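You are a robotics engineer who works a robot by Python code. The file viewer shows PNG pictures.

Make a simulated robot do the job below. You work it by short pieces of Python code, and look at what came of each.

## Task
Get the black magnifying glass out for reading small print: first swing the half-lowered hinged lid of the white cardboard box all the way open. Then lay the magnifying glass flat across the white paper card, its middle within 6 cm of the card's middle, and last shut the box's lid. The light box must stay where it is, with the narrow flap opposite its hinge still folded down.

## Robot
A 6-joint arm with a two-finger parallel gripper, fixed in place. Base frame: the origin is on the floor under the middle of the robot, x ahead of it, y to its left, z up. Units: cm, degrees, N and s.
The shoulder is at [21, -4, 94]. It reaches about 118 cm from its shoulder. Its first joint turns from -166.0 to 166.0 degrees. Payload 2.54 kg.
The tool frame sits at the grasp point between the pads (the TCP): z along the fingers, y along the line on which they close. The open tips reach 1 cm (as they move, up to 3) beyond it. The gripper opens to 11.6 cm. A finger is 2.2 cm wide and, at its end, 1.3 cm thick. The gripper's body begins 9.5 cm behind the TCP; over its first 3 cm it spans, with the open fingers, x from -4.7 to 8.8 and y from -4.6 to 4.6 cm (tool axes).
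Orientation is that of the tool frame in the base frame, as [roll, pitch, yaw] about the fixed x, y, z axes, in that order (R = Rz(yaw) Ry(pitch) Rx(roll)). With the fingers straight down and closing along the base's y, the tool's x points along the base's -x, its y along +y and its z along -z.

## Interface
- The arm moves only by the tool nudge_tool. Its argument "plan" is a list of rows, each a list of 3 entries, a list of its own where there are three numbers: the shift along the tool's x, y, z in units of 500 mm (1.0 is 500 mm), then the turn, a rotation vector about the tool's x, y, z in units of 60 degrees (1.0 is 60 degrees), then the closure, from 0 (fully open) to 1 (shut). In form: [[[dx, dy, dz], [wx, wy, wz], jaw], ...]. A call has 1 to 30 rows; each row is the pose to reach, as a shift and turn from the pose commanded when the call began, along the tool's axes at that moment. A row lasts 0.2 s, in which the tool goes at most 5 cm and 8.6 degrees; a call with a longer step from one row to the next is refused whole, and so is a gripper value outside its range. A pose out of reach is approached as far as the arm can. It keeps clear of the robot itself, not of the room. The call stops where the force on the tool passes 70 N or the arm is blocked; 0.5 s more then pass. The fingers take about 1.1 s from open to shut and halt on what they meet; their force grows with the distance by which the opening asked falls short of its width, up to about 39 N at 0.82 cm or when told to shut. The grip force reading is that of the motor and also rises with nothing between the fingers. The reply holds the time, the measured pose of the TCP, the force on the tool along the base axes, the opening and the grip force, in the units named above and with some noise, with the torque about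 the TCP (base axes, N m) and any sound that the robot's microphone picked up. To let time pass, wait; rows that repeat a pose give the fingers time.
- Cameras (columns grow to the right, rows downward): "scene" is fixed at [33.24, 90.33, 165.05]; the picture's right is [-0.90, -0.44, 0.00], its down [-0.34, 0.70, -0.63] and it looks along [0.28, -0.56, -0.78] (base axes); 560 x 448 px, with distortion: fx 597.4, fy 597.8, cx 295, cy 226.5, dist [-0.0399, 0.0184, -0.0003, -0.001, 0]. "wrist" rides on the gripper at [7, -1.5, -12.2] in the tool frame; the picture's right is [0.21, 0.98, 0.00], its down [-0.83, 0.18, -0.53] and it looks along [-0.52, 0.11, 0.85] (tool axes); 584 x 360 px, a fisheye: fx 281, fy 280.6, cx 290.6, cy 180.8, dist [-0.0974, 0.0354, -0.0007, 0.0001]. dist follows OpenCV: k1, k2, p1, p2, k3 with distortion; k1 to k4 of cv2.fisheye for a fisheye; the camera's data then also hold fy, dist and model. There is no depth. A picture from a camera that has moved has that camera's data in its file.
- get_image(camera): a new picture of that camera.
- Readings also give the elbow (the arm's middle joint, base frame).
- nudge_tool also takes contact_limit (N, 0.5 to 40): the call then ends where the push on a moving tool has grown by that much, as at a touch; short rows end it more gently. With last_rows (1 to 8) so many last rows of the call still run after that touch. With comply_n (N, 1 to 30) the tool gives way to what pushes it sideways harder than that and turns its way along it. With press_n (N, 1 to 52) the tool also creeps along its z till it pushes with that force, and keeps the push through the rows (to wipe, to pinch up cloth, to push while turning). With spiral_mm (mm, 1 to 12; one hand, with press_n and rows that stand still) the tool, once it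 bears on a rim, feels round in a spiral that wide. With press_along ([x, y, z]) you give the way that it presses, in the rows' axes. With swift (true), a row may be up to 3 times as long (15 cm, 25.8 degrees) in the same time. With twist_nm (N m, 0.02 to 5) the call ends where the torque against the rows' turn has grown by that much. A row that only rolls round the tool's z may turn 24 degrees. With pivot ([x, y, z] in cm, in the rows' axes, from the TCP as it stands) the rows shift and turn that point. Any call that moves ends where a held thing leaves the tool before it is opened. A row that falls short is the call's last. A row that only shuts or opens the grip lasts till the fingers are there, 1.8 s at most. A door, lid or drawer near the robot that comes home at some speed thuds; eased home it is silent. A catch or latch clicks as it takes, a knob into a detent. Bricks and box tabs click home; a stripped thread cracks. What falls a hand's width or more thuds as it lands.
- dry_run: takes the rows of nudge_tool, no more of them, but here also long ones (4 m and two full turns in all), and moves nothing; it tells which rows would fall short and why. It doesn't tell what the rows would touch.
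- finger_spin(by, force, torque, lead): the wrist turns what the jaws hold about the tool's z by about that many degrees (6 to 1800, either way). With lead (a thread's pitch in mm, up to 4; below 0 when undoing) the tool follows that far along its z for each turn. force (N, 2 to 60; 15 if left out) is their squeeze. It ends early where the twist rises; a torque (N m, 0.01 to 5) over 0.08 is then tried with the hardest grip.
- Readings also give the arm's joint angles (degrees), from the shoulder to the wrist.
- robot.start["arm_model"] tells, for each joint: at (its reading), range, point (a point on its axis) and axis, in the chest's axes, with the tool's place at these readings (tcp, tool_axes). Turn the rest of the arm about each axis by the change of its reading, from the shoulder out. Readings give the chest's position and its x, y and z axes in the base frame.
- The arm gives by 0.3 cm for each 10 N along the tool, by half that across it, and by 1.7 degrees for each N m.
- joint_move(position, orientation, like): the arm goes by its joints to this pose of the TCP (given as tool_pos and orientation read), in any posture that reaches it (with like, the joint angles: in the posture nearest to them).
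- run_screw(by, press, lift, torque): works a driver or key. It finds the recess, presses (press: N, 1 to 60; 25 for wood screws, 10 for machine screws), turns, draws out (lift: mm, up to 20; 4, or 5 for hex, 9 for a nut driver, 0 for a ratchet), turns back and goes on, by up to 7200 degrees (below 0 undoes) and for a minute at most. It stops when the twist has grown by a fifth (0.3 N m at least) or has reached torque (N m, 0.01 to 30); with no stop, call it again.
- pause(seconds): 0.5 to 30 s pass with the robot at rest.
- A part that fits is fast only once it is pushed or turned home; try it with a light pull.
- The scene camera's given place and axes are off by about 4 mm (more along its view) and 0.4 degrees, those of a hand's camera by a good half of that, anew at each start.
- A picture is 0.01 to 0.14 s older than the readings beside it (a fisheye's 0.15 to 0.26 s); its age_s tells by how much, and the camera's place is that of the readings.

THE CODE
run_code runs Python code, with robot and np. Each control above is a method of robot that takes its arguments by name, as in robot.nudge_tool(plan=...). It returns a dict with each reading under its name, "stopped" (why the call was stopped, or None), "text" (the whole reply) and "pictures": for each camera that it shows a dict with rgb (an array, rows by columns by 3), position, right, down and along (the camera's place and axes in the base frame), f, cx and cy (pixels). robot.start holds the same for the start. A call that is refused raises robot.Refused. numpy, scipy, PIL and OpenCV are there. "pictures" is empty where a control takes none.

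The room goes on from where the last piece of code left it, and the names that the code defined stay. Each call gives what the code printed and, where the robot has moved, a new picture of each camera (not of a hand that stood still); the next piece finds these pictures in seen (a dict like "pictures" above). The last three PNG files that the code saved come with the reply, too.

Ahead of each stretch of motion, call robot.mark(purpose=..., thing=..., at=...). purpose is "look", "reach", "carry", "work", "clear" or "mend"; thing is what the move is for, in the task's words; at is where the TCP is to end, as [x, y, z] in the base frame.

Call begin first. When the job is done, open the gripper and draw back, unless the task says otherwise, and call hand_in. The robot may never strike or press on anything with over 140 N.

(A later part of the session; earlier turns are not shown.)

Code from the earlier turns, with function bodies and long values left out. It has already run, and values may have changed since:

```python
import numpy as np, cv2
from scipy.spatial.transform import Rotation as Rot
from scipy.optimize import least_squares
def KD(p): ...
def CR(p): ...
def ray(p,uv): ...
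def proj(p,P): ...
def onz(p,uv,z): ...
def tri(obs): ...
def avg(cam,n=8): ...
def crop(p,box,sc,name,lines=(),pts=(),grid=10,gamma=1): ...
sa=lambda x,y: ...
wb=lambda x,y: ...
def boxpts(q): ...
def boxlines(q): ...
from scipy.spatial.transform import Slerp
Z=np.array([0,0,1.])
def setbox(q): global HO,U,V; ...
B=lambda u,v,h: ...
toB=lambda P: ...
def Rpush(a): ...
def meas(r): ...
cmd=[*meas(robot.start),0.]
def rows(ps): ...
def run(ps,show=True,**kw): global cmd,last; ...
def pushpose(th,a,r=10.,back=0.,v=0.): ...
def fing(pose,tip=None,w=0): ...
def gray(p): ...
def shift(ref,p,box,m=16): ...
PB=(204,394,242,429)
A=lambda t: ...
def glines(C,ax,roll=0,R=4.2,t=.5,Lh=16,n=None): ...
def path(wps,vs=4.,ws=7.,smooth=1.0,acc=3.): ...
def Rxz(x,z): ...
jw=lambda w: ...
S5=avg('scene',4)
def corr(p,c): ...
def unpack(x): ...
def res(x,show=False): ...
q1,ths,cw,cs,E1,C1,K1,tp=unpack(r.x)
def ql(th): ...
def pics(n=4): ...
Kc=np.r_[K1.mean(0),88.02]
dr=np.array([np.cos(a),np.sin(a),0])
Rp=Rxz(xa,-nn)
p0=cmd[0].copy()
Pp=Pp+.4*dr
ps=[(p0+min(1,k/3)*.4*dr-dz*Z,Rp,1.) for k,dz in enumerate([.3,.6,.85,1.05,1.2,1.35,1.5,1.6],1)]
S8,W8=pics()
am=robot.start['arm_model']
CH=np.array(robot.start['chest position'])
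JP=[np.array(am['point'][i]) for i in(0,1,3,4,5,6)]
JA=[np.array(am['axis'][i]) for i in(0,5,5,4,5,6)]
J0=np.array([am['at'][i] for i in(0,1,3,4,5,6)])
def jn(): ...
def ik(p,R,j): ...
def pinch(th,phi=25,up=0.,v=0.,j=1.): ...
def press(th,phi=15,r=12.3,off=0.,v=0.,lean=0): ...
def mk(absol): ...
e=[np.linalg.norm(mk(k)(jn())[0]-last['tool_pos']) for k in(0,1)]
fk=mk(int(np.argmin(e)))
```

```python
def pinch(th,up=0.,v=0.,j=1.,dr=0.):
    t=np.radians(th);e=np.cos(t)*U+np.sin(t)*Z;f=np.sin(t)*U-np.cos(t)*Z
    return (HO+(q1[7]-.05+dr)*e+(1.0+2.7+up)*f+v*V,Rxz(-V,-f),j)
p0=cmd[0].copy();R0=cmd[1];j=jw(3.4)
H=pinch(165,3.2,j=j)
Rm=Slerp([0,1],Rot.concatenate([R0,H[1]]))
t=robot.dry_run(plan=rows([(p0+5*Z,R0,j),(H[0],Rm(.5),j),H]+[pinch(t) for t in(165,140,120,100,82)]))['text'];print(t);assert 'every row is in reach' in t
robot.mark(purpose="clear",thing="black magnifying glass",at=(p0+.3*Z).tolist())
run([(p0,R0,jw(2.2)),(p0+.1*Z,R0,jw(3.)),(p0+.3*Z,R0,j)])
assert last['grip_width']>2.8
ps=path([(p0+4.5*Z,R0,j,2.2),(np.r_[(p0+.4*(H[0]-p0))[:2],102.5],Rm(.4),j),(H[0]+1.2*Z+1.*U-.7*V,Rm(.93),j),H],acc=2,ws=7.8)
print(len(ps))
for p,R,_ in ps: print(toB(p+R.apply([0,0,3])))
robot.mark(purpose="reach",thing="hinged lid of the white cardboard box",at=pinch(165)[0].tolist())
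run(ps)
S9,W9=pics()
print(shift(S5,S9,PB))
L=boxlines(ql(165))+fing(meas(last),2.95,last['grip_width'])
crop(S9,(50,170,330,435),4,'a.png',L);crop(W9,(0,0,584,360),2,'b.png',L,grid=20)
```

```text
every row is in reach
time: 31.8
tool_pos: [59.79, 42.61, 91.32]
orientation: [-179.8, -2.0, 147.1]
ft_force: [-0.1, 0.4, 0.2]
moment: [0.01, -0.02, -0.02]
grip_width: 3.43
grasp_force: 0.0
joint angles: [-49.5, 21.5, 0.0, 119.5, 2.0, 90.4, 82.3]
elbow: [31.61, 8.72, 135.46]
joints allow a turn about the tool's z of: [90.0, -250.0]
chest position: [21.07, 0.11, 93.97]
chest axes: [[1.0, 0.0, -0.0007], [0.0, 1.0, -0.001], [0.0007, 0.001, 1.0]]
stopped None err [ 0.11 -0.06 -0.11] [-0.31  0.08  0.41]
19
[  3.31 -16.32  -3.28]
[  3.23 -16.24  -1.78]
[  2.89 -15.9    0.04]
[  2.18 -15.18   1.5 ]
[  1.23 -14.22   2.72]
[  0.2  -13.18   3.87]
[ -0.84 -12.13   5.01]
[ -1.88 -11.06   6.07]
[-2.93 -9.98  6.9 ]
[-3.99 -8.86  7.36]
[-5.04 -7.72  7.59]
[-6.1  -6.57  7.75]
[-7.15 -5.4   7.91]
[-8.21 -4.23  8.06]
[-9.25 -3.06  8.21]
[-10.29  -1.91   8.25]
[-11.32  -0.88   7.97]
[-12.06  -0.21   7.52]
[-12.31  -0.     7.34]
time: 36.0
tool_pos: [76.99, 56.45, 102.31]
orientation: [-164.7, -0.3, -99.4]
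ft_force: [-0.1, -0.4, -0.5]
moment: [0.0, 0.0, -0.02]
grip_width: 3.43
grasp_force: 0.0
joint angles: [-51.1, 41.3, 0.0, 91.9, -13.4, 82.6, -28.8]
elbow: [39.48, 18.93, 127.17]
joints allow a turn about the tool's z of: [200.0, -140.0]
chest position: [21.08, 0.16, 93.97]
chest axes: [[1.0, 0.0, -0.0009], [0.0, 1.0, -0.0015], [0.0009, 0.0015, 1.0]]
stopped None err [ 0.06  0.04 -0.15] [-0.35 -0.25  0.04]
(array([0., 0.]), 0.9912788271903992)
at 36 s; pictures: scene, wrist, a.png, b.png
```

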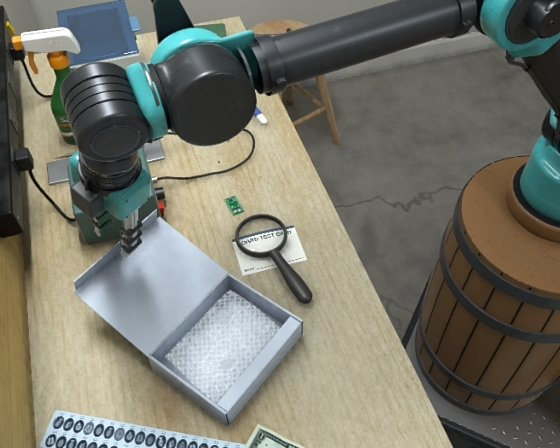

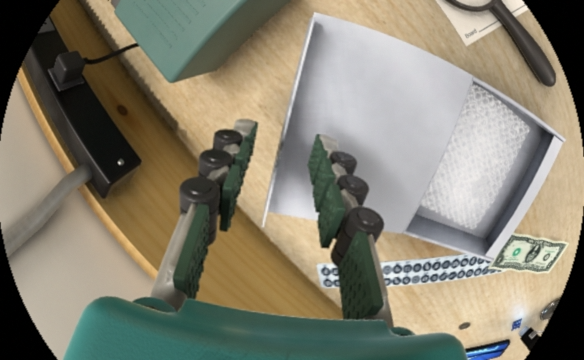

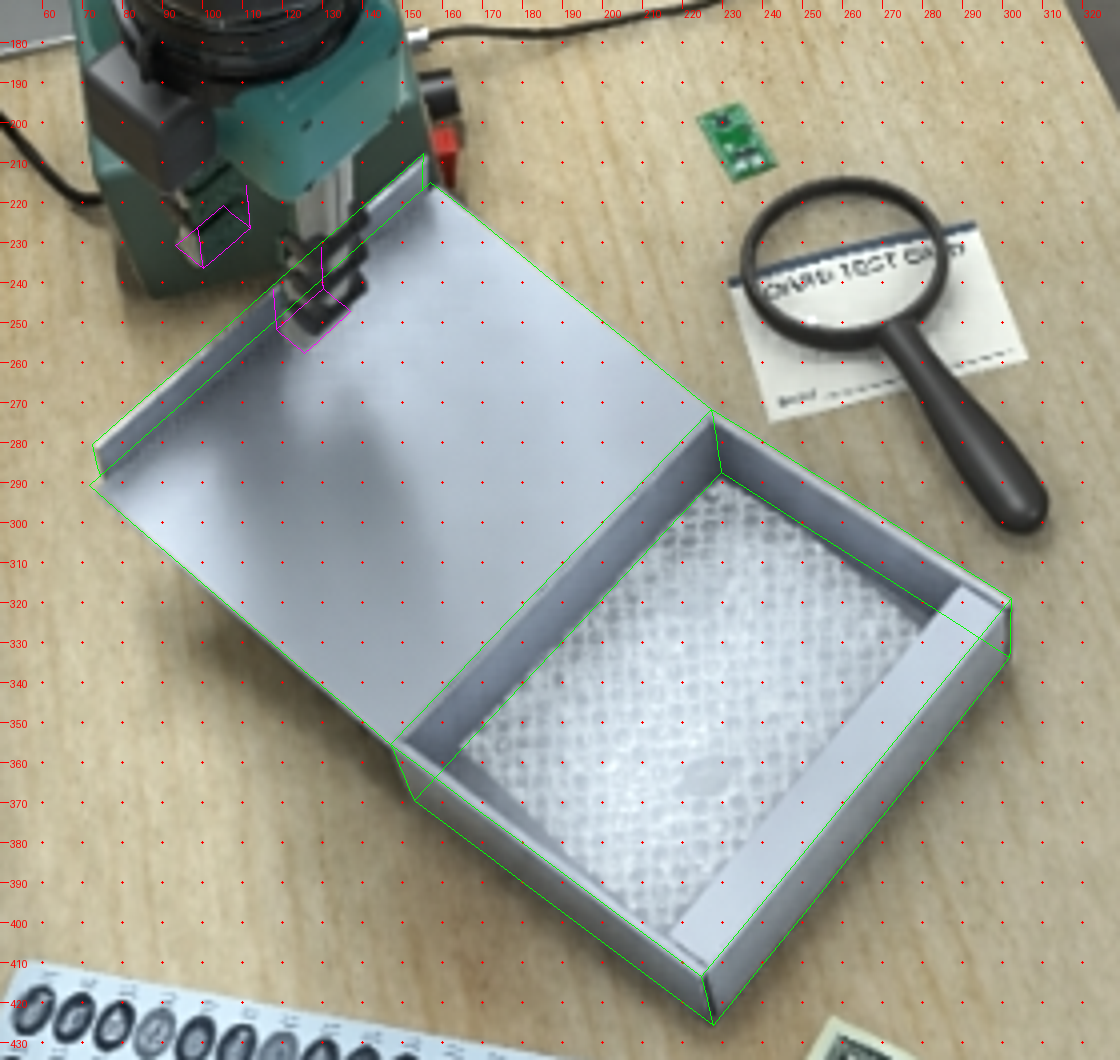

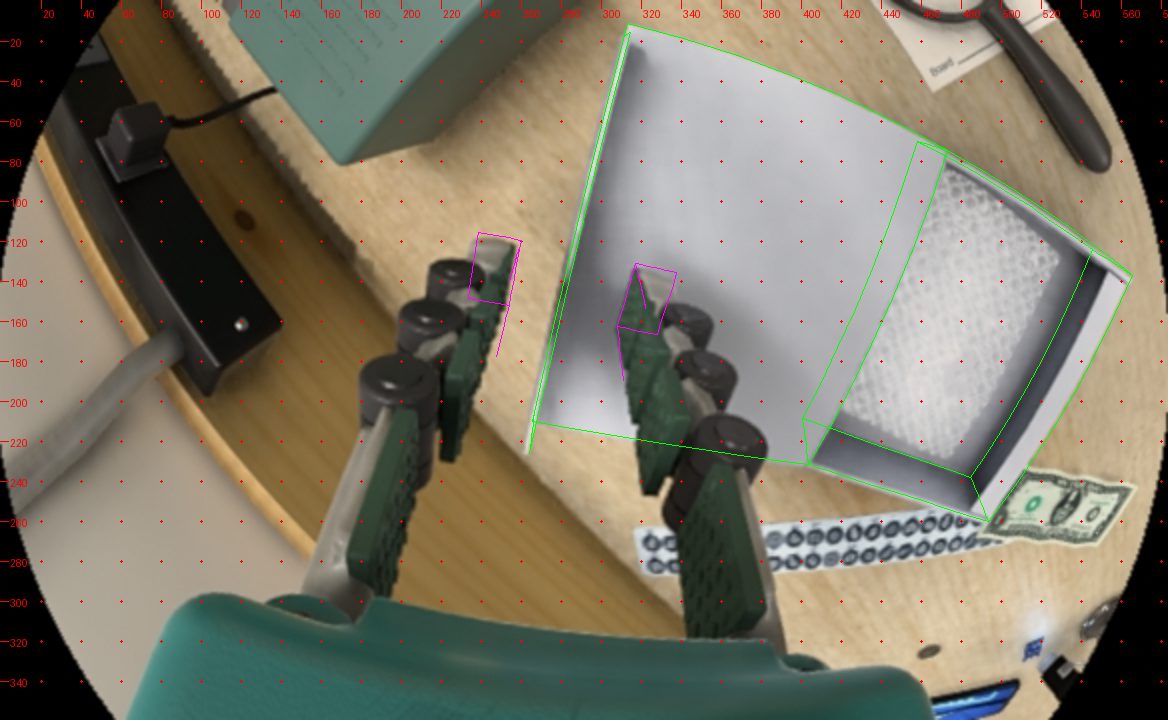

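```python
P=pinch(165,dr=.03,j=jw(1.6))
robot.mark(purpose="reach",thing="hinged lid of the white cardboard box",at=P[0].tolist())
run(path([P],vs=1.2,acc=2)+[(P[0],P[1],1.)])
S10,W10=pics()
print(shift(S9,S10,PB))
L=boxlines(ql(165))+fing(meas(last),2.7,last['grip_width'])
crop(S10,(50,170,330,435),4,'a.png',L);crop(W10,(0,0,584,360),2,'b.png',L,grid=20)
```

```text
time: 38.1
tool_pos: [77.81, 56.34, 99.24]
orientation: [-165.0, -0.1, -99.2]
ft_force: [1.2, 0.5, -0.5]
moment: [0.0, -0.01, -0.02]
grip_width: 0.16
grasp_force: 34.3
joint angles: [-50.5, 42.4, 0.0, 95.5, -13.1, 82.5, -29.3]
elbow: [39.91, 19.03, 126.82]
joints allow a turn about the tool's z of: [200.0, -140.0]
chest position: [21.16, 0.11, 93.93]
chest axes: [[1.0, 0.0, -0.0009], [0.0, 1.0, -0.0016], [0.0009, 0.0016, 1.0]]
stopped None err [ 0.04  0.07 -0.14] [-0.1   0.02  0.24]
(array([ 1. , -0.5]), 0.9949787259101868)
at 38 s; pictures: scene, wrist, a.png, b.png
```

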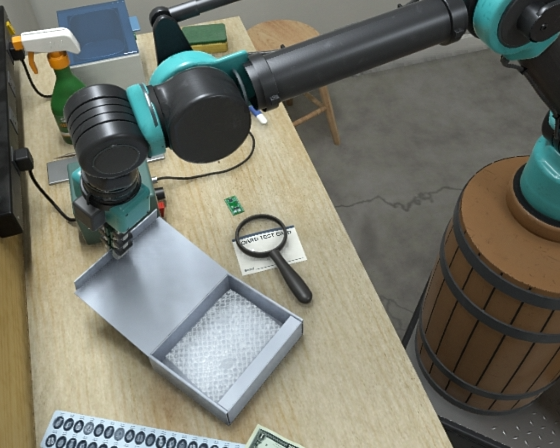

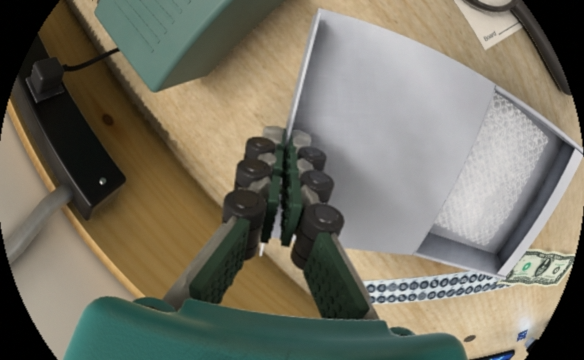

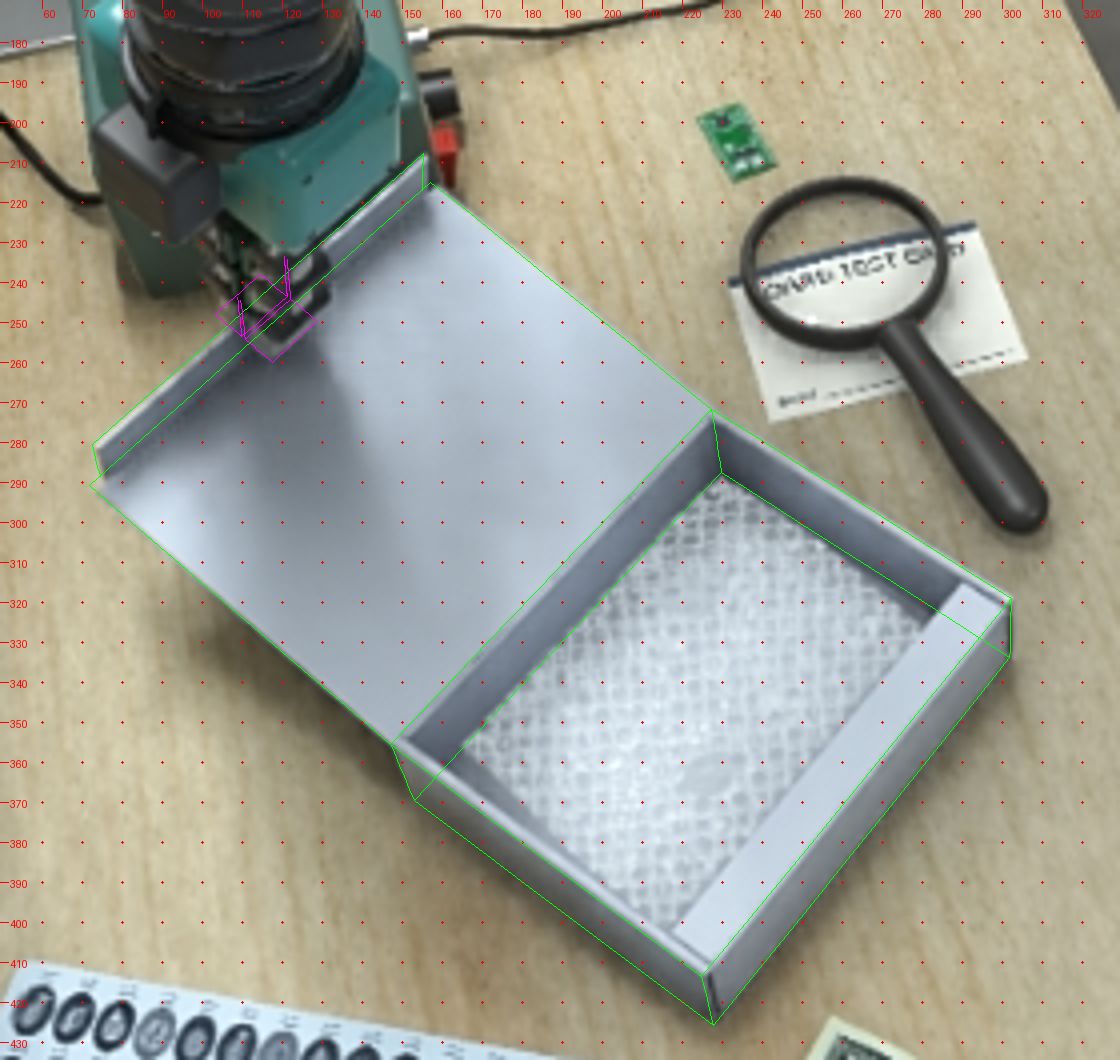

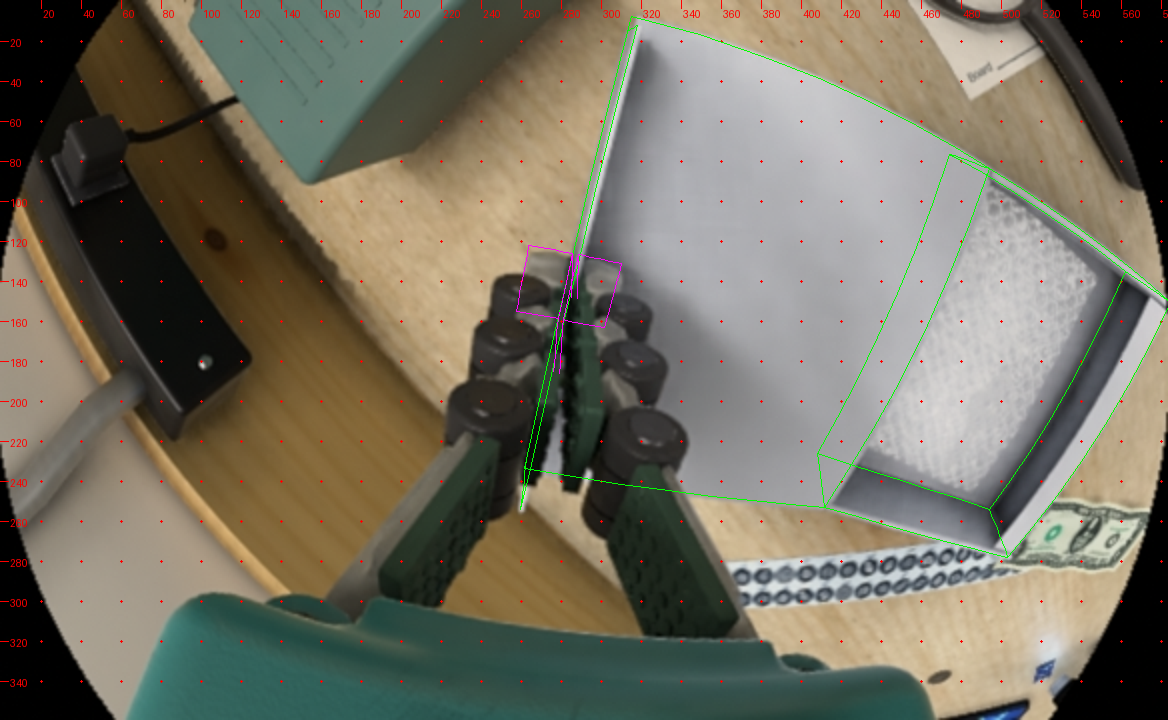

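```python
def sw(t):
    p,R,j=pinch(t,dr=.03);return (p+Z*.1*min(1,(165-t)/30),R,1.)
ps=path([sw(t) for t in np.linspace(165,82,30)[1:]],vs=1.2,ws=4.2,smooth=.1,acc=3)
print(len(ps))
robot.mark(purpose="work",thing="hinged lid of the white cardboard box",at=ps[-1][0].tolist())
run(ps)
S11,W11=pics()
print(shift(S9,S11,PB))
L=boxlines(ql(82))+fing(meas(last),2.7,last['grip_width'])
crop(S11,(80,170,360,435),4,'a.png',L);crop(W11,(0,0,584,360),2,'b.png',L,grid=20)
```

```text
23
time: 43.1
tool_pos: [60.04, 59.13, 105.37]
orientation: [-82.0, -0.1, -99.2]
ft_force: [-0.8, -1.3, 1.9]
moment: [0.03, -0.11, -0.01]
grip_width: 0.16
grasp_force: 34.5
joint angles: [-77.3, 40.1, 0.0, 130.9, -98.0, 86.6, 0.4]
elbow: [27.3, 24.28, 128.1]
joints allow a turn about the tool's z of: [170.0, -170.0]
chest position: [21.13, 0.11, 93.94]
chest axes: [[1.0, 0.0, -0.0005], [0.0, 1.0, -0.0016], [0.0005, 0.0016, 1.0]]
stopped None err [ 0.   -0.09 -0.13] [-0.1   0.02  0.24]
(array([ 3.  , -0.25]), 0.982492983341217)
at 43 s; pictures: scene, wrist, a.png, b.png
```

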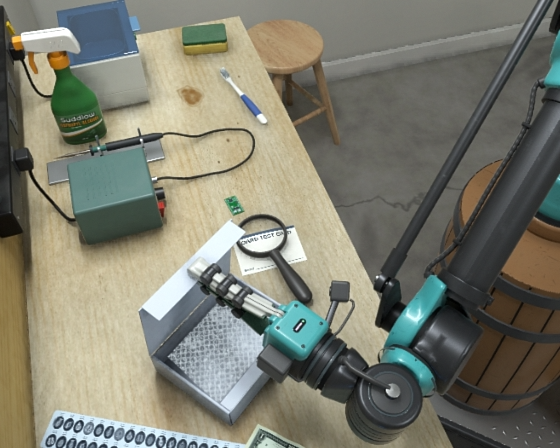

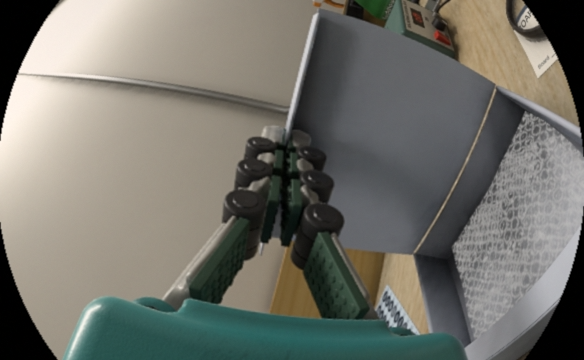

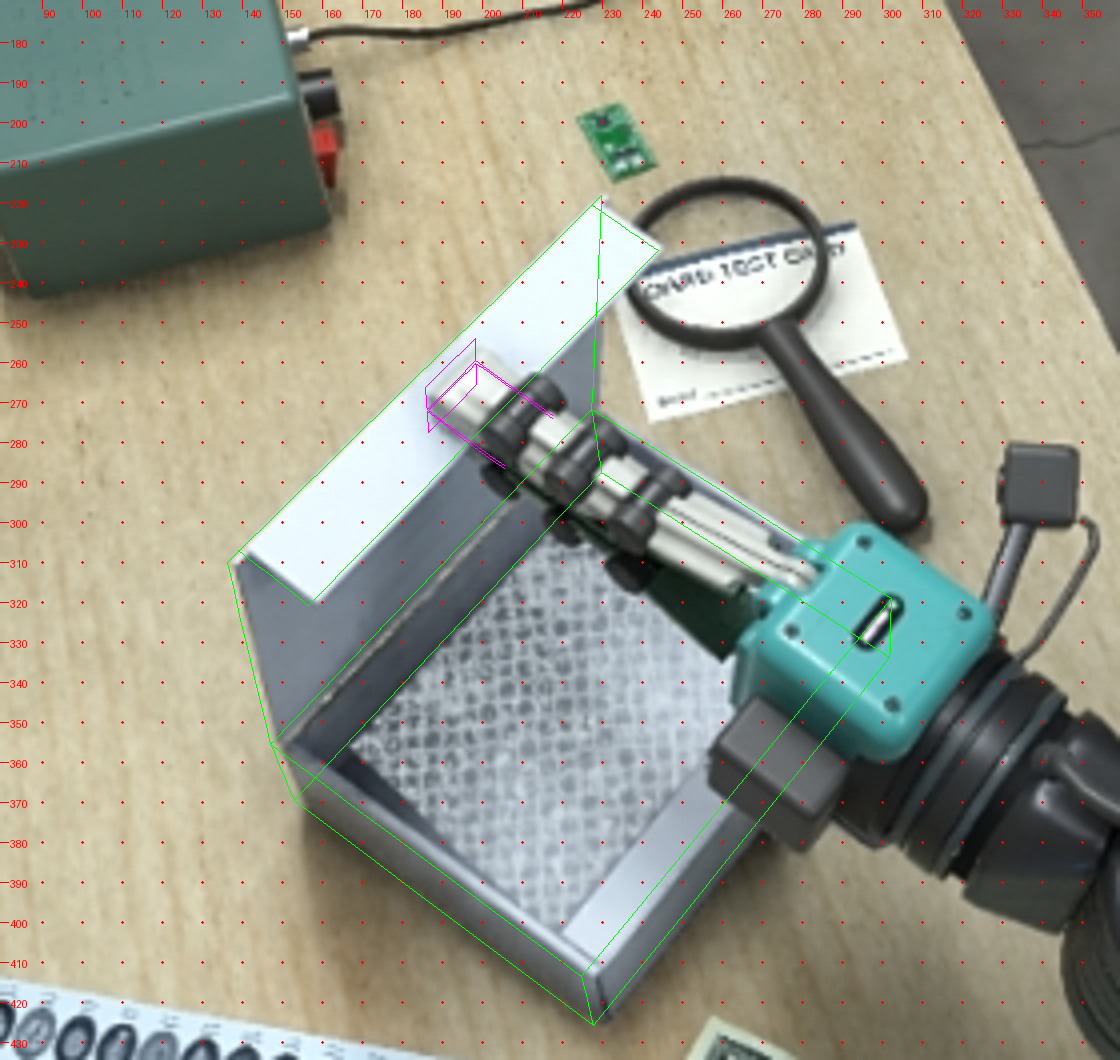

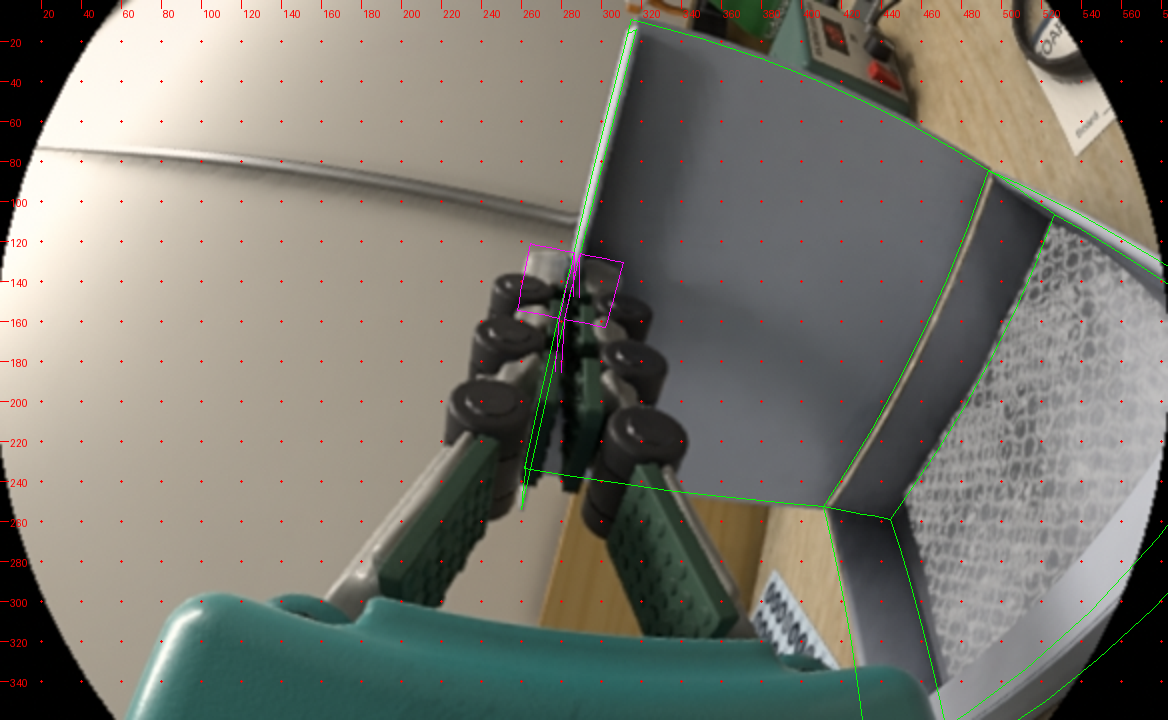

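```python
q2=q1.copy();q2[:2]+=(.2*U-.1*V)[:2];setbox(q2)
def ql(th):
    q=q2.copy();q[6]=th;return q
def Ra(a):
    a=np.radians(a);return Rxz(-V,-np.cos(a)*U-np.sin(a)*Z)
def tipat(u,h,a,j,*s):
    R=Ra(a);return (B(u,0,h)-R.apply([0,0,2.7]),R,j,*s)
def press(th,off=0.,r=12.2):
    t=np.radians(th);e=np.cos(t)*U+np.sin(t)*Z;f=np.sin(t)*U-np.cos(t)*Z;R=Ra(90-max(th,0)*.03)
    return (HO+r*e-(off+.1)*f-R.apply([0,1.15,2.65]),R,1.)
p0=cmd[0].copy();R0=cmd[1];j=jw(1.6)
def plan(): return path([(p0-R0.apply([0,0,3.9]),R0,j,1.5),tipat(6.2,17,22,.95),tipat(-.7,16.6,76,1.),(*press(82,.9),1.8)],acc=2,smooth=.8,ws=7.5)
ps=plan()
t=np.radians(82);e=np.array([np.cos(t),np.sin(t)]);f=np.array([np.sin(t),-np.cos(t)])
lid=np.array([e*x for x in np.linspace(8,13.85,20)]+[e*13.85+f*x for x in np.linspace(0,2.7,12)])
cl=[]
for p,R,jj in ps:
    w=(1-jj)*5.8
    o=np.array([toB(p+R.apply([0,s*(w+y),z]))[[0,2]] for s in(-1,1) for y,z in[(0,2.8),(.6,2.8),(1.3,2.8),(1.3,1.8),(1.5,.8),(2,0),(2,-1),(2.1,-2),(2.1,-4)]])
    cl.append(np.linalg.norm(o[:,None]-lid[None],axis=2).min())
print(len(ps),np.array(cl));assert min(cl[4:])>.7
t=robot.dry_run(plan=rows(ps+[press(x) for x in(60,30,0)]))['text'];print(t);assert 'every row is in reach' in t
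robot.mark(purpose="clear",thing="hinged lid of the white cardboard box",at=p0.tolist())
run([(p0,R0,j)],show=False);print(last['grip_width']);assert last['grip_width']>1.3
robot.mark(purpose="reach",thing="hinged lid of the white cardboard box",at=press(82,.9)[0].tolist())
run(plan())
S12,W12=pics()
print(shift(S9,S12,PB))
L=boxlines(ql(82))+fing(meas(last),2.7,last['grip_width'])
crop(S12,(80,170,360,435),4,'a.png',L);crop(W12,(0,0,584,360),2,'b.png',L,grid=20)
```

```text
19 [0.06 0.25 0.79 1.48 1.69 1.84 2.18 2.5  2.37 2.15 2.08 2.05 2.06 2.14
 2.25 1.78 1.16 0.93 0.84]
every row is in reach
1.61
time: 48.3
tool_pos: [65.64, 58.15, 106.95]
orientation: [-177.5, 0.0, -99.1]
ft_force: [-0.8, -0.3, -0.8]
moment: [-0.03, -0.04, -0.02]
grip_width: 0.0
grasp_force: 29.6
joint angles: [-55.0, 36.6, 0.0, 87.3, -2.3, 88.9, -25.8]
elbow: [36.32, 17.62, 129.77]
joints allow a turn about the tool's z of: [190.0, -140.0]
chest position: [21.15, 0.1, 93.93]
chest axes: [[1.0, 0.0, -0.0008], [0.0, 1.0, -0.0015], [0.0008, 0.0015, 1.0]]
stopped None err [-0.02 -0.03 -0.2 ] [-0.01 -0.04  0.34]
(array([3., 0.]), 0.973084032535553)
at 48 s; pictures: scene, wrist, a.png, b.png
```

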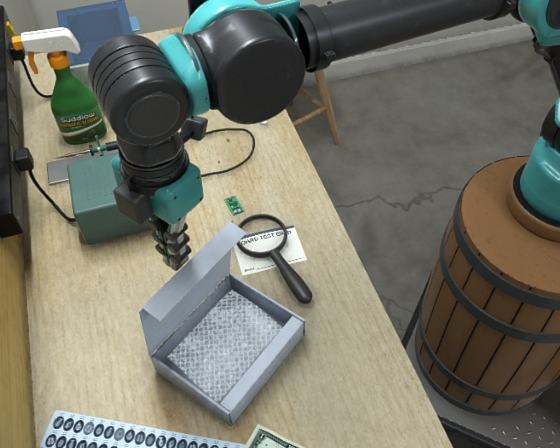

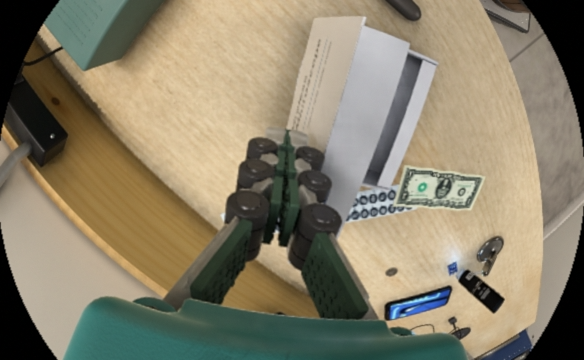

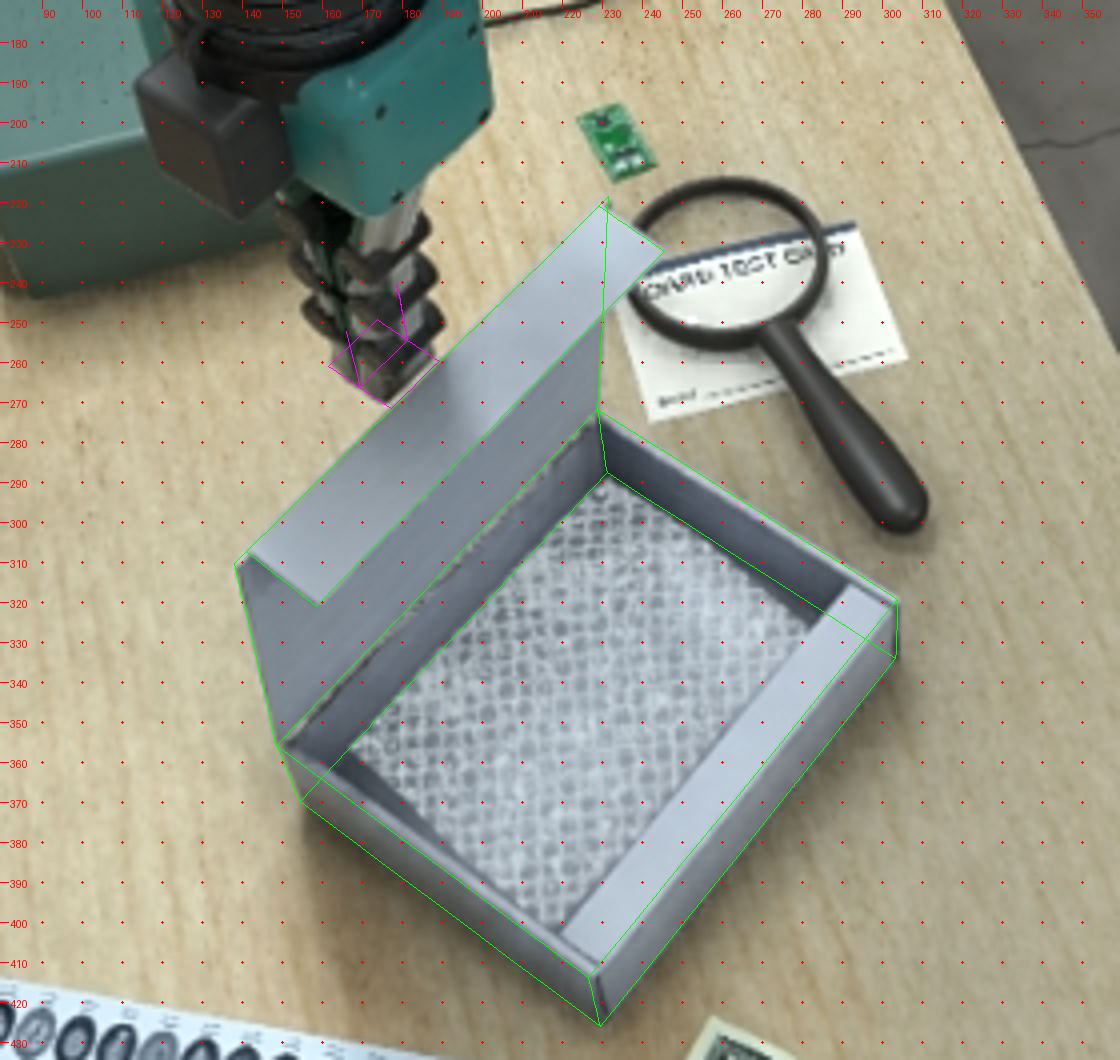

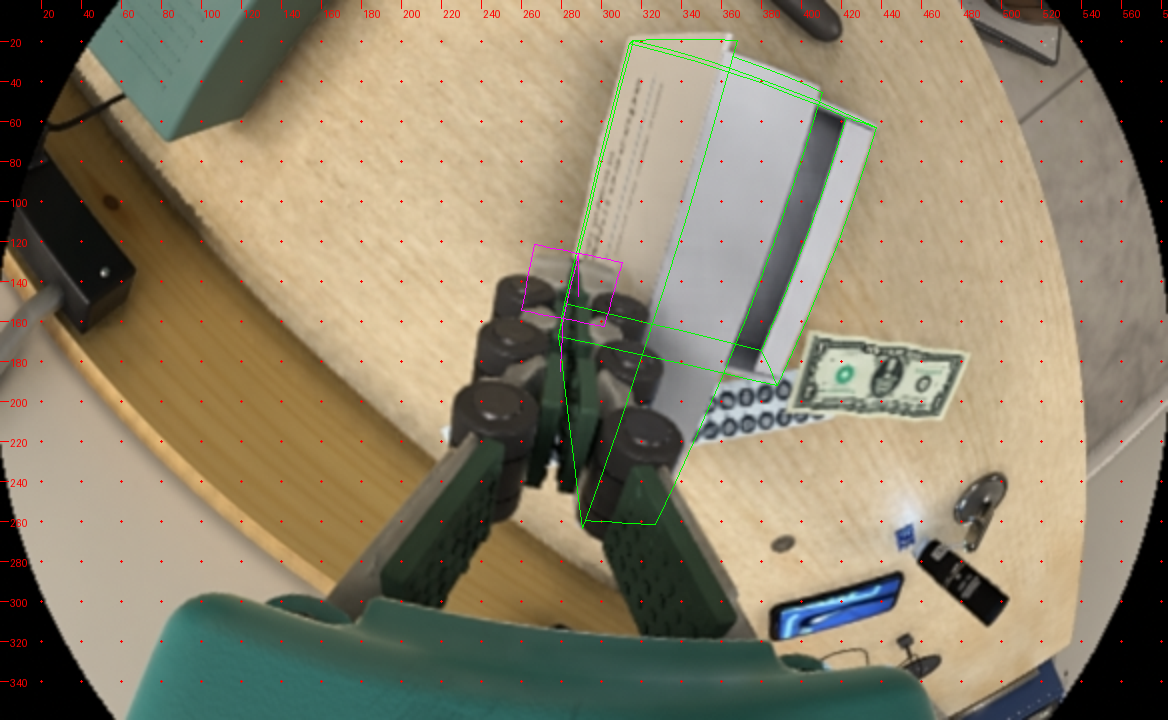

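```python
ps=path([press(t) for t in np.linspace(82,13,24)],vs=1.2,smooth=.2,acc=3)
robot.mark(purpose="work",thing="hinged lid of the white cardboard box",at=press(0)[0].tolist())
run(ps)
S13,W13=pics()
L=boxlines(ql(13))+fing(meas(last),2.7,last['grip_width'])
crop(S13,(130,240,330,440),5,'a.png',L);crop(W13,(0,0,584,360),2,'b.png',L,grid=20)
```

```text
time: 52.0
tool_pos: [54.83, 59.85, 97.52]
orientation: [-179.6, -0.2, -99.1]
ft_force: [-0.2, -1.0, 0.3]
moment: [0.0, 0.0, 0.0]
grip_width: 0.0
grasp_force: 29.7
joint angles: [-62.3, 32.3, 0.0, 103.8, -0.4, 90.0, -18.6]
elbow: [31.91, 16.95, 131.93]
joints allow a turn about the tool's z of: [190.0, -150.0]
chest position: [21.15, 0.11, 93.94]
chest axes: [[1.0, 0.0, -0.0007], [0.0, 1.0, -0.0016], [0.0007, 0.0016, 1.0]]
stopped None err [ 0.08 -0.15 -0.21] [-0.2   0.02  0.34]
at 52 s; pictures: scene, wrist, a.png, b.png
```

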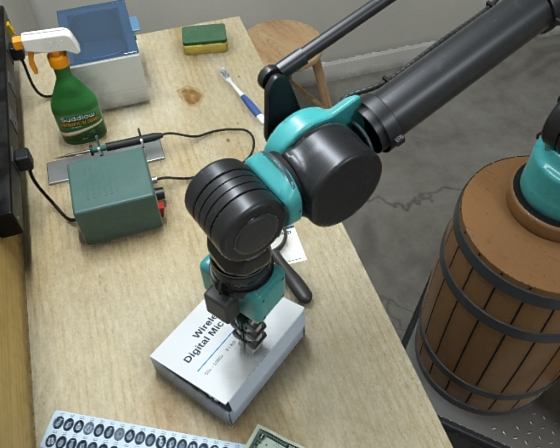

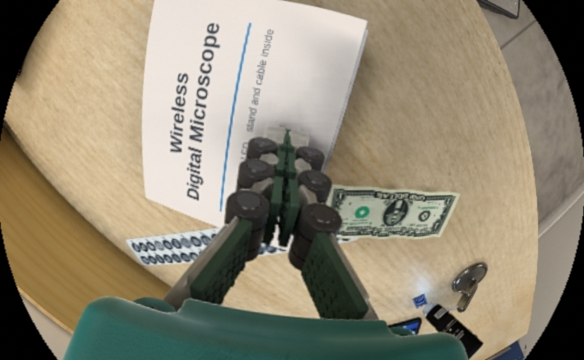

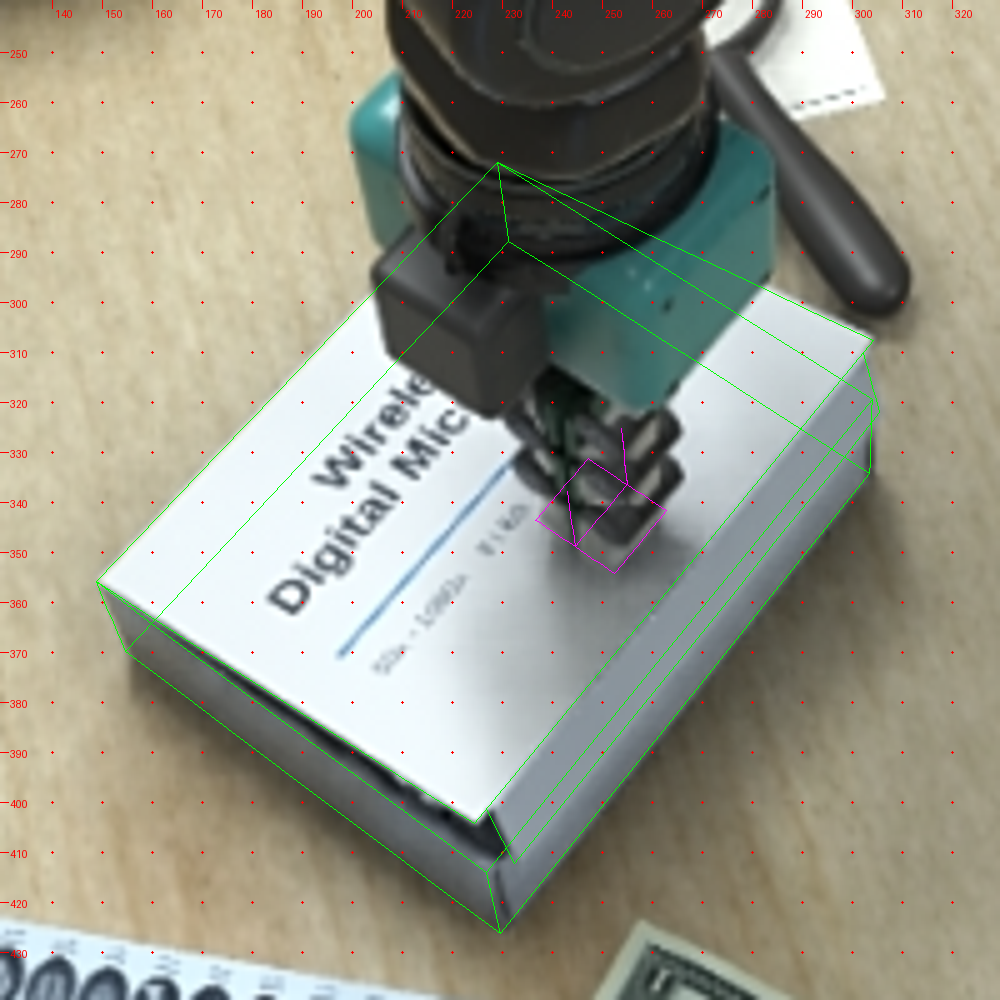

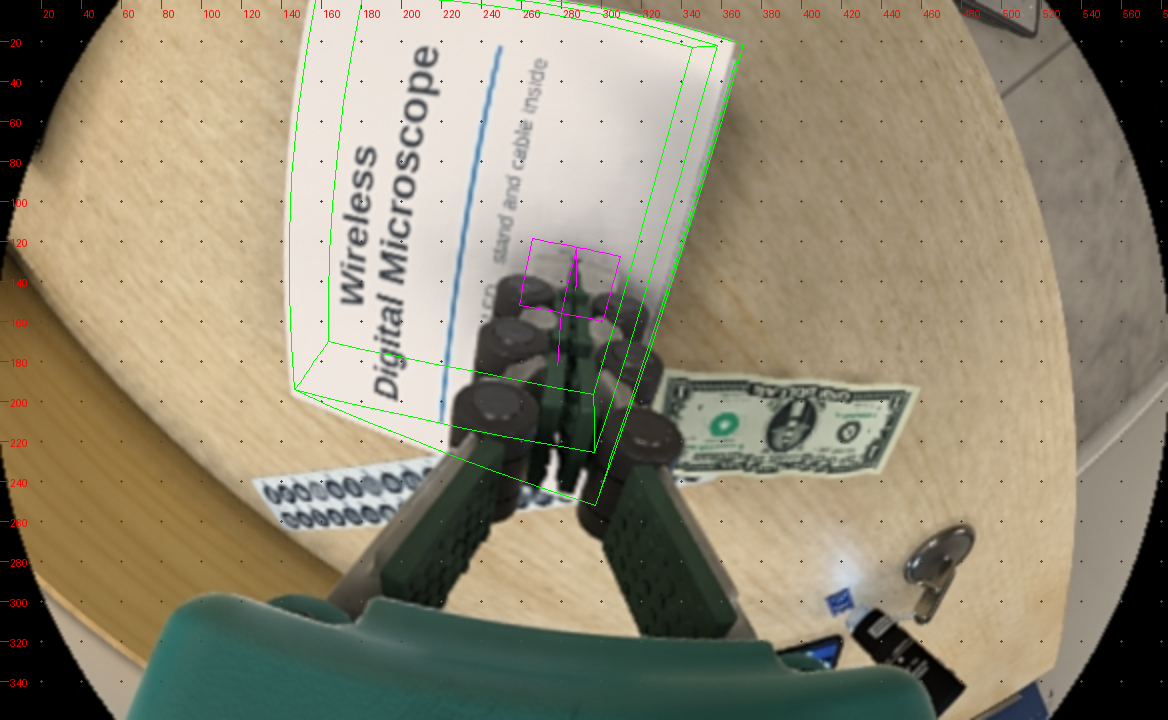

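```python
ps=[press(t) for t in [11,9,7,5.2,3.8,2.8,2,1.3,.7,.1,-.5,-1.1]]
robot.mark(purpose="work",thing="hinged lid of the white cardboard box",at=press(0)[0].tolist())
run(ps,contact_limit=4)
S14,W14=pics()
L=boxlines(ql(0))
crop(S14,(130,240,330,440),5,'a.png',L);crop(S14,(130,240,330,440),5,'b.png',grid=0)
```

```text
time: 54.5
tool_pos: [54.34, 59.83, 95.2]
orientation: [-179.6, -0.2, -99.1]
ft_force: [-0.3, -1.3, 1.7]
moment: [0.01, 0.0, 0.03]
grip_width: 0.0
grasp_force: 29.2
joint angles: [-62.5, 33.0, 0.0, 106.9, -0.4, 90.0, -18.4]
elbow: [32.35, 17.24, 131.39]
joints allow a turn about the tool's z of: [190.0, -150.0]
chest position: [21.14, 0.1, 93.94]
chest axes: [[1.0, 0.0, -0.0007], [0.0, 1.0, -0.0014], [0.0007, 0.0014, 1.0]]
stopped in row 10: the force on the tool changed by as much as was asked; the commanded pose now lies on the row's line, as far along as the tool got
stopped stopped in row 10: the force on the tool changed by as much as was asked; the commanded pose now lies on the row's line, as far along as the tool got err [-0.1  -0.22  0.45] [-0.26 -0.36  0.34]
at 55 s; pictures: scene, wrist, a.png, b.png
```

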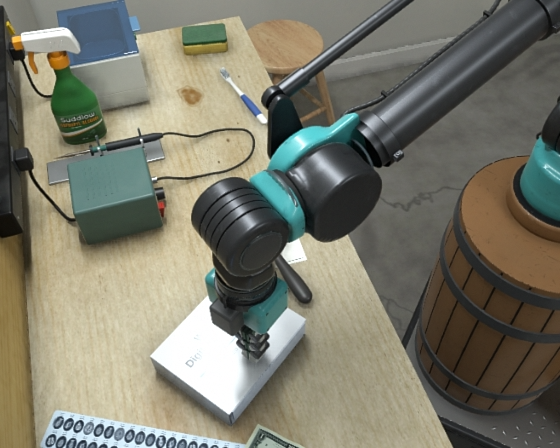

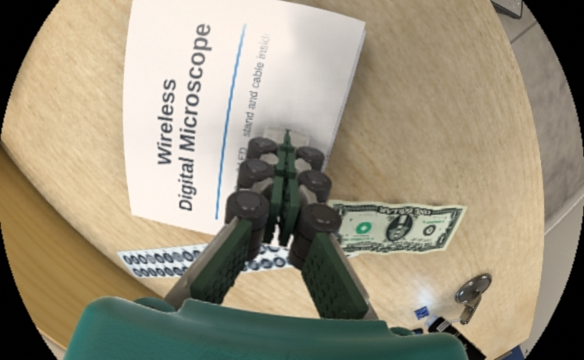

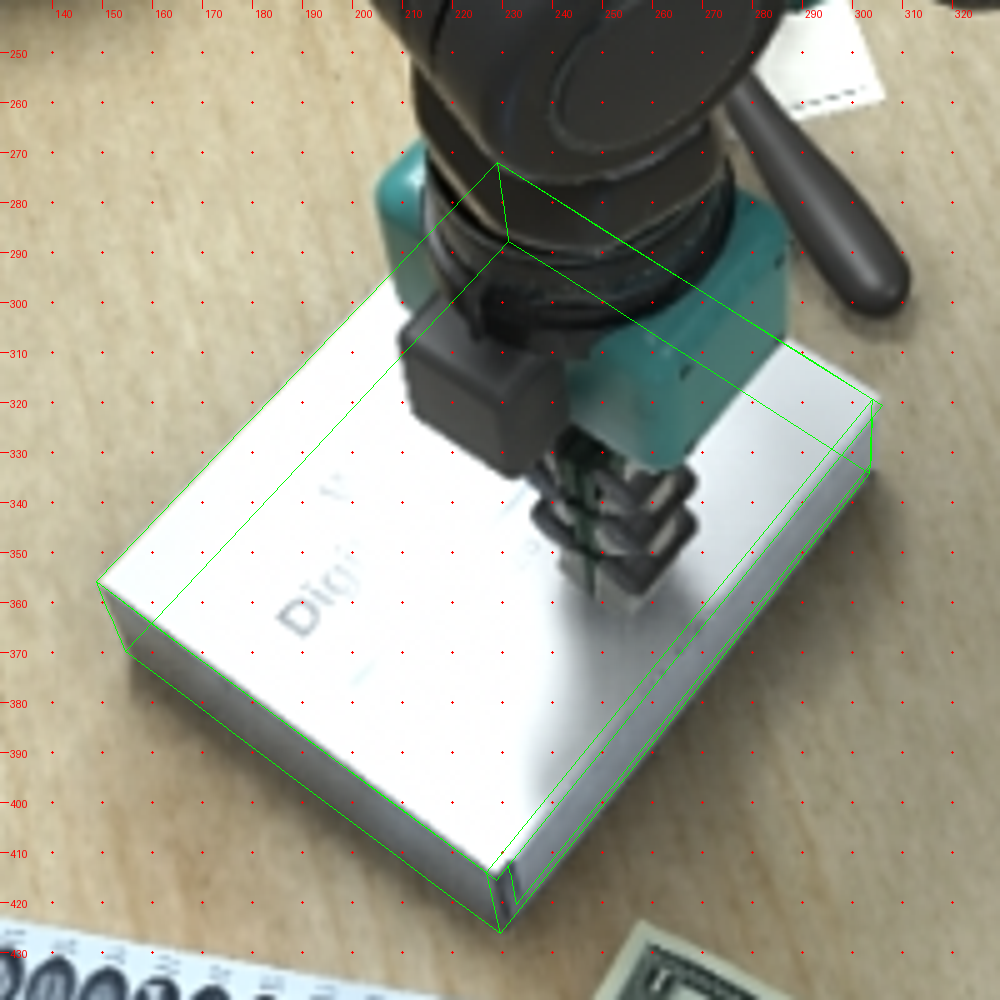

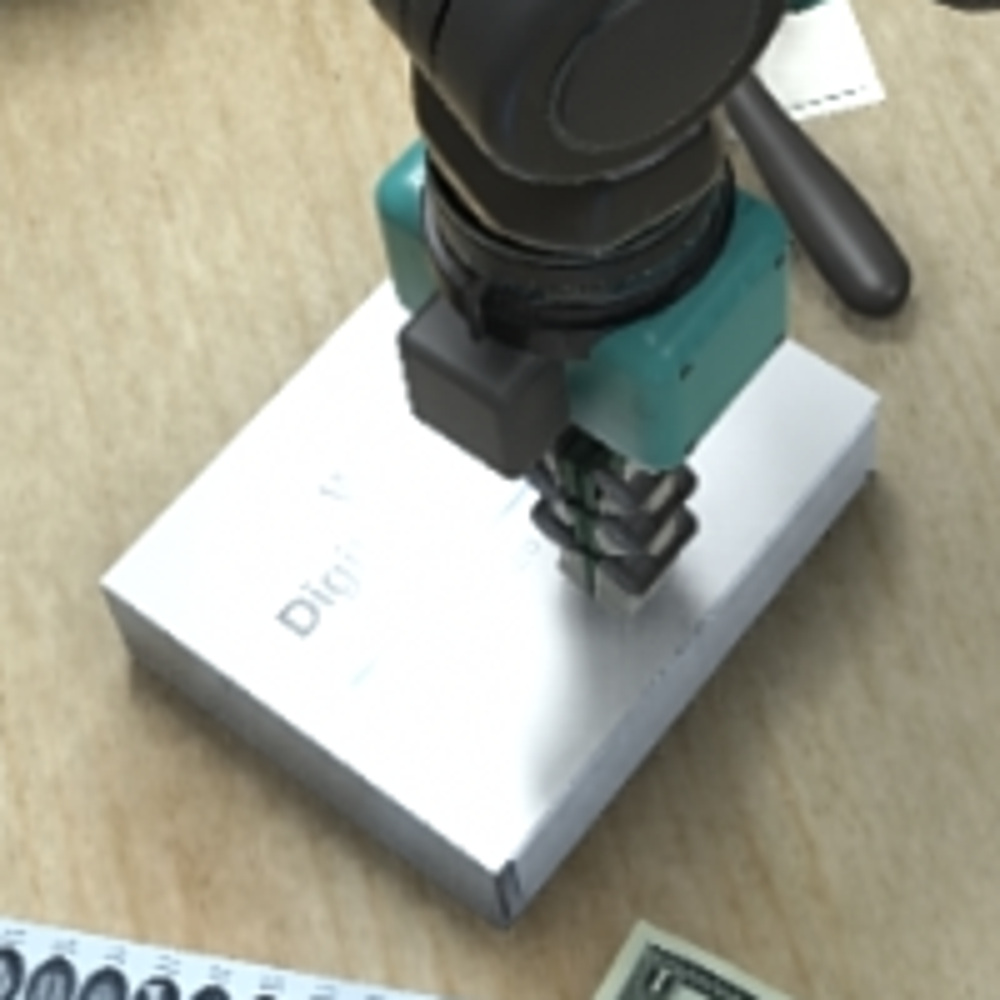

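```python
p0=cmd[0].copy();R0=cmd[1];Pe=np.array([41.,54.,114.])
robot.mark(purpose="clear",thing="white cardboard box",at=Pe.tolist())
run(path([(p0+5*Z,R0,1.,2.5),(Pe,R0,0.)],smooth=.8,acc=2.5))
S15,W15=pics()
crop(S15,(130,180,340,440),4,'a.png',grid=10)
c=onz(S15,(260.5,235),88.6);e=onz(S15,(305,296),89.1);d=(e-c)/np.linalg.norm(e-c);m=((c-4.1*d)+(e+1.1*d))/2
print('glass middle',m,'card',Kc,np.linalg.norm((m-Kc)[:2]))
print('box corner shift',onz(S15,(230.5,425.3),88)-onz(S15,(227.5,425.5),88))
```

```text
time: 57.0
tool_pos: [41.2, 54.2, 113.88]
orientation: [-179.6, -0.2, -99.0]
ft_force: [0.8, 0.7, -0.4]
moment: [-0.03, 0.01, 0.02]
grip_width: 11.55
grasp_force: 0.0
joint angles: [-71.0, 15.7, 0.0, 87.4, -0.4, 90.1, -10.0]
elbow: [25.06, 7.53, 137.07]
joints allow a turn about the tool's z of: [180.0, -160.0]
chest position: [21.14, 0.08, 93.94]
chest axes: [[1.0, 0.0, -0.0006], [0.0, 1.0, -0.0012], [0.0006, 0.0012, 1.0]]
stopped None err [ 0.2   0.2  -0.12] [ 0.  -0.   0.1]
glass middle [60.04 42.4  88.8 ] card [62.39 40.95 88.02] 2.761837460550144
box corner shift [-0.34 -0.2   0.  ]
at 57 s; pictures: scene, wrist, a.png
```

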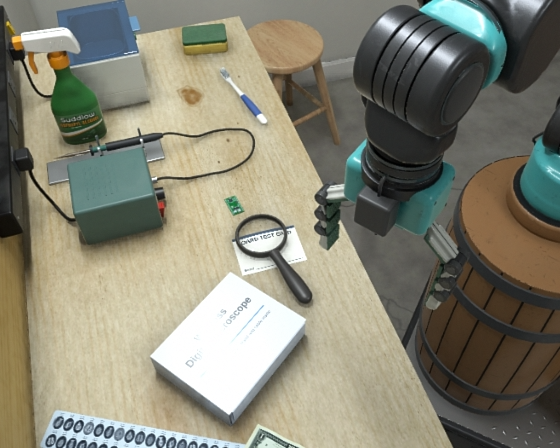

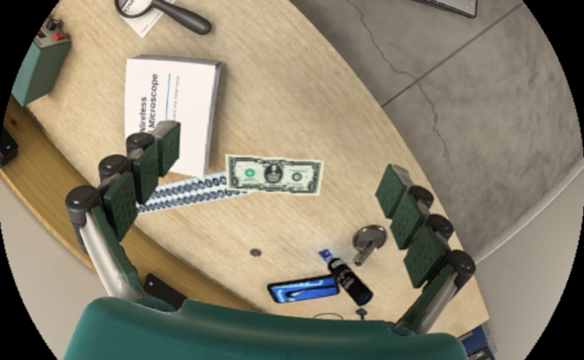

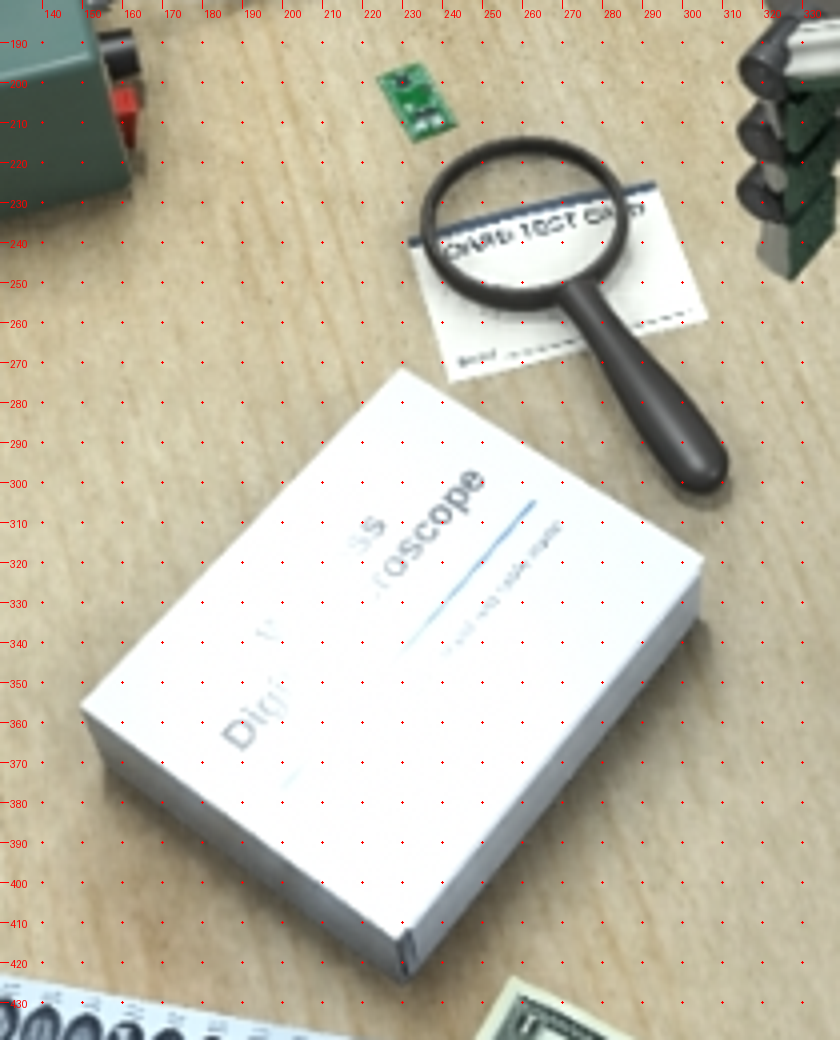

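Request:
hand_in()

```text
Handed in.
```

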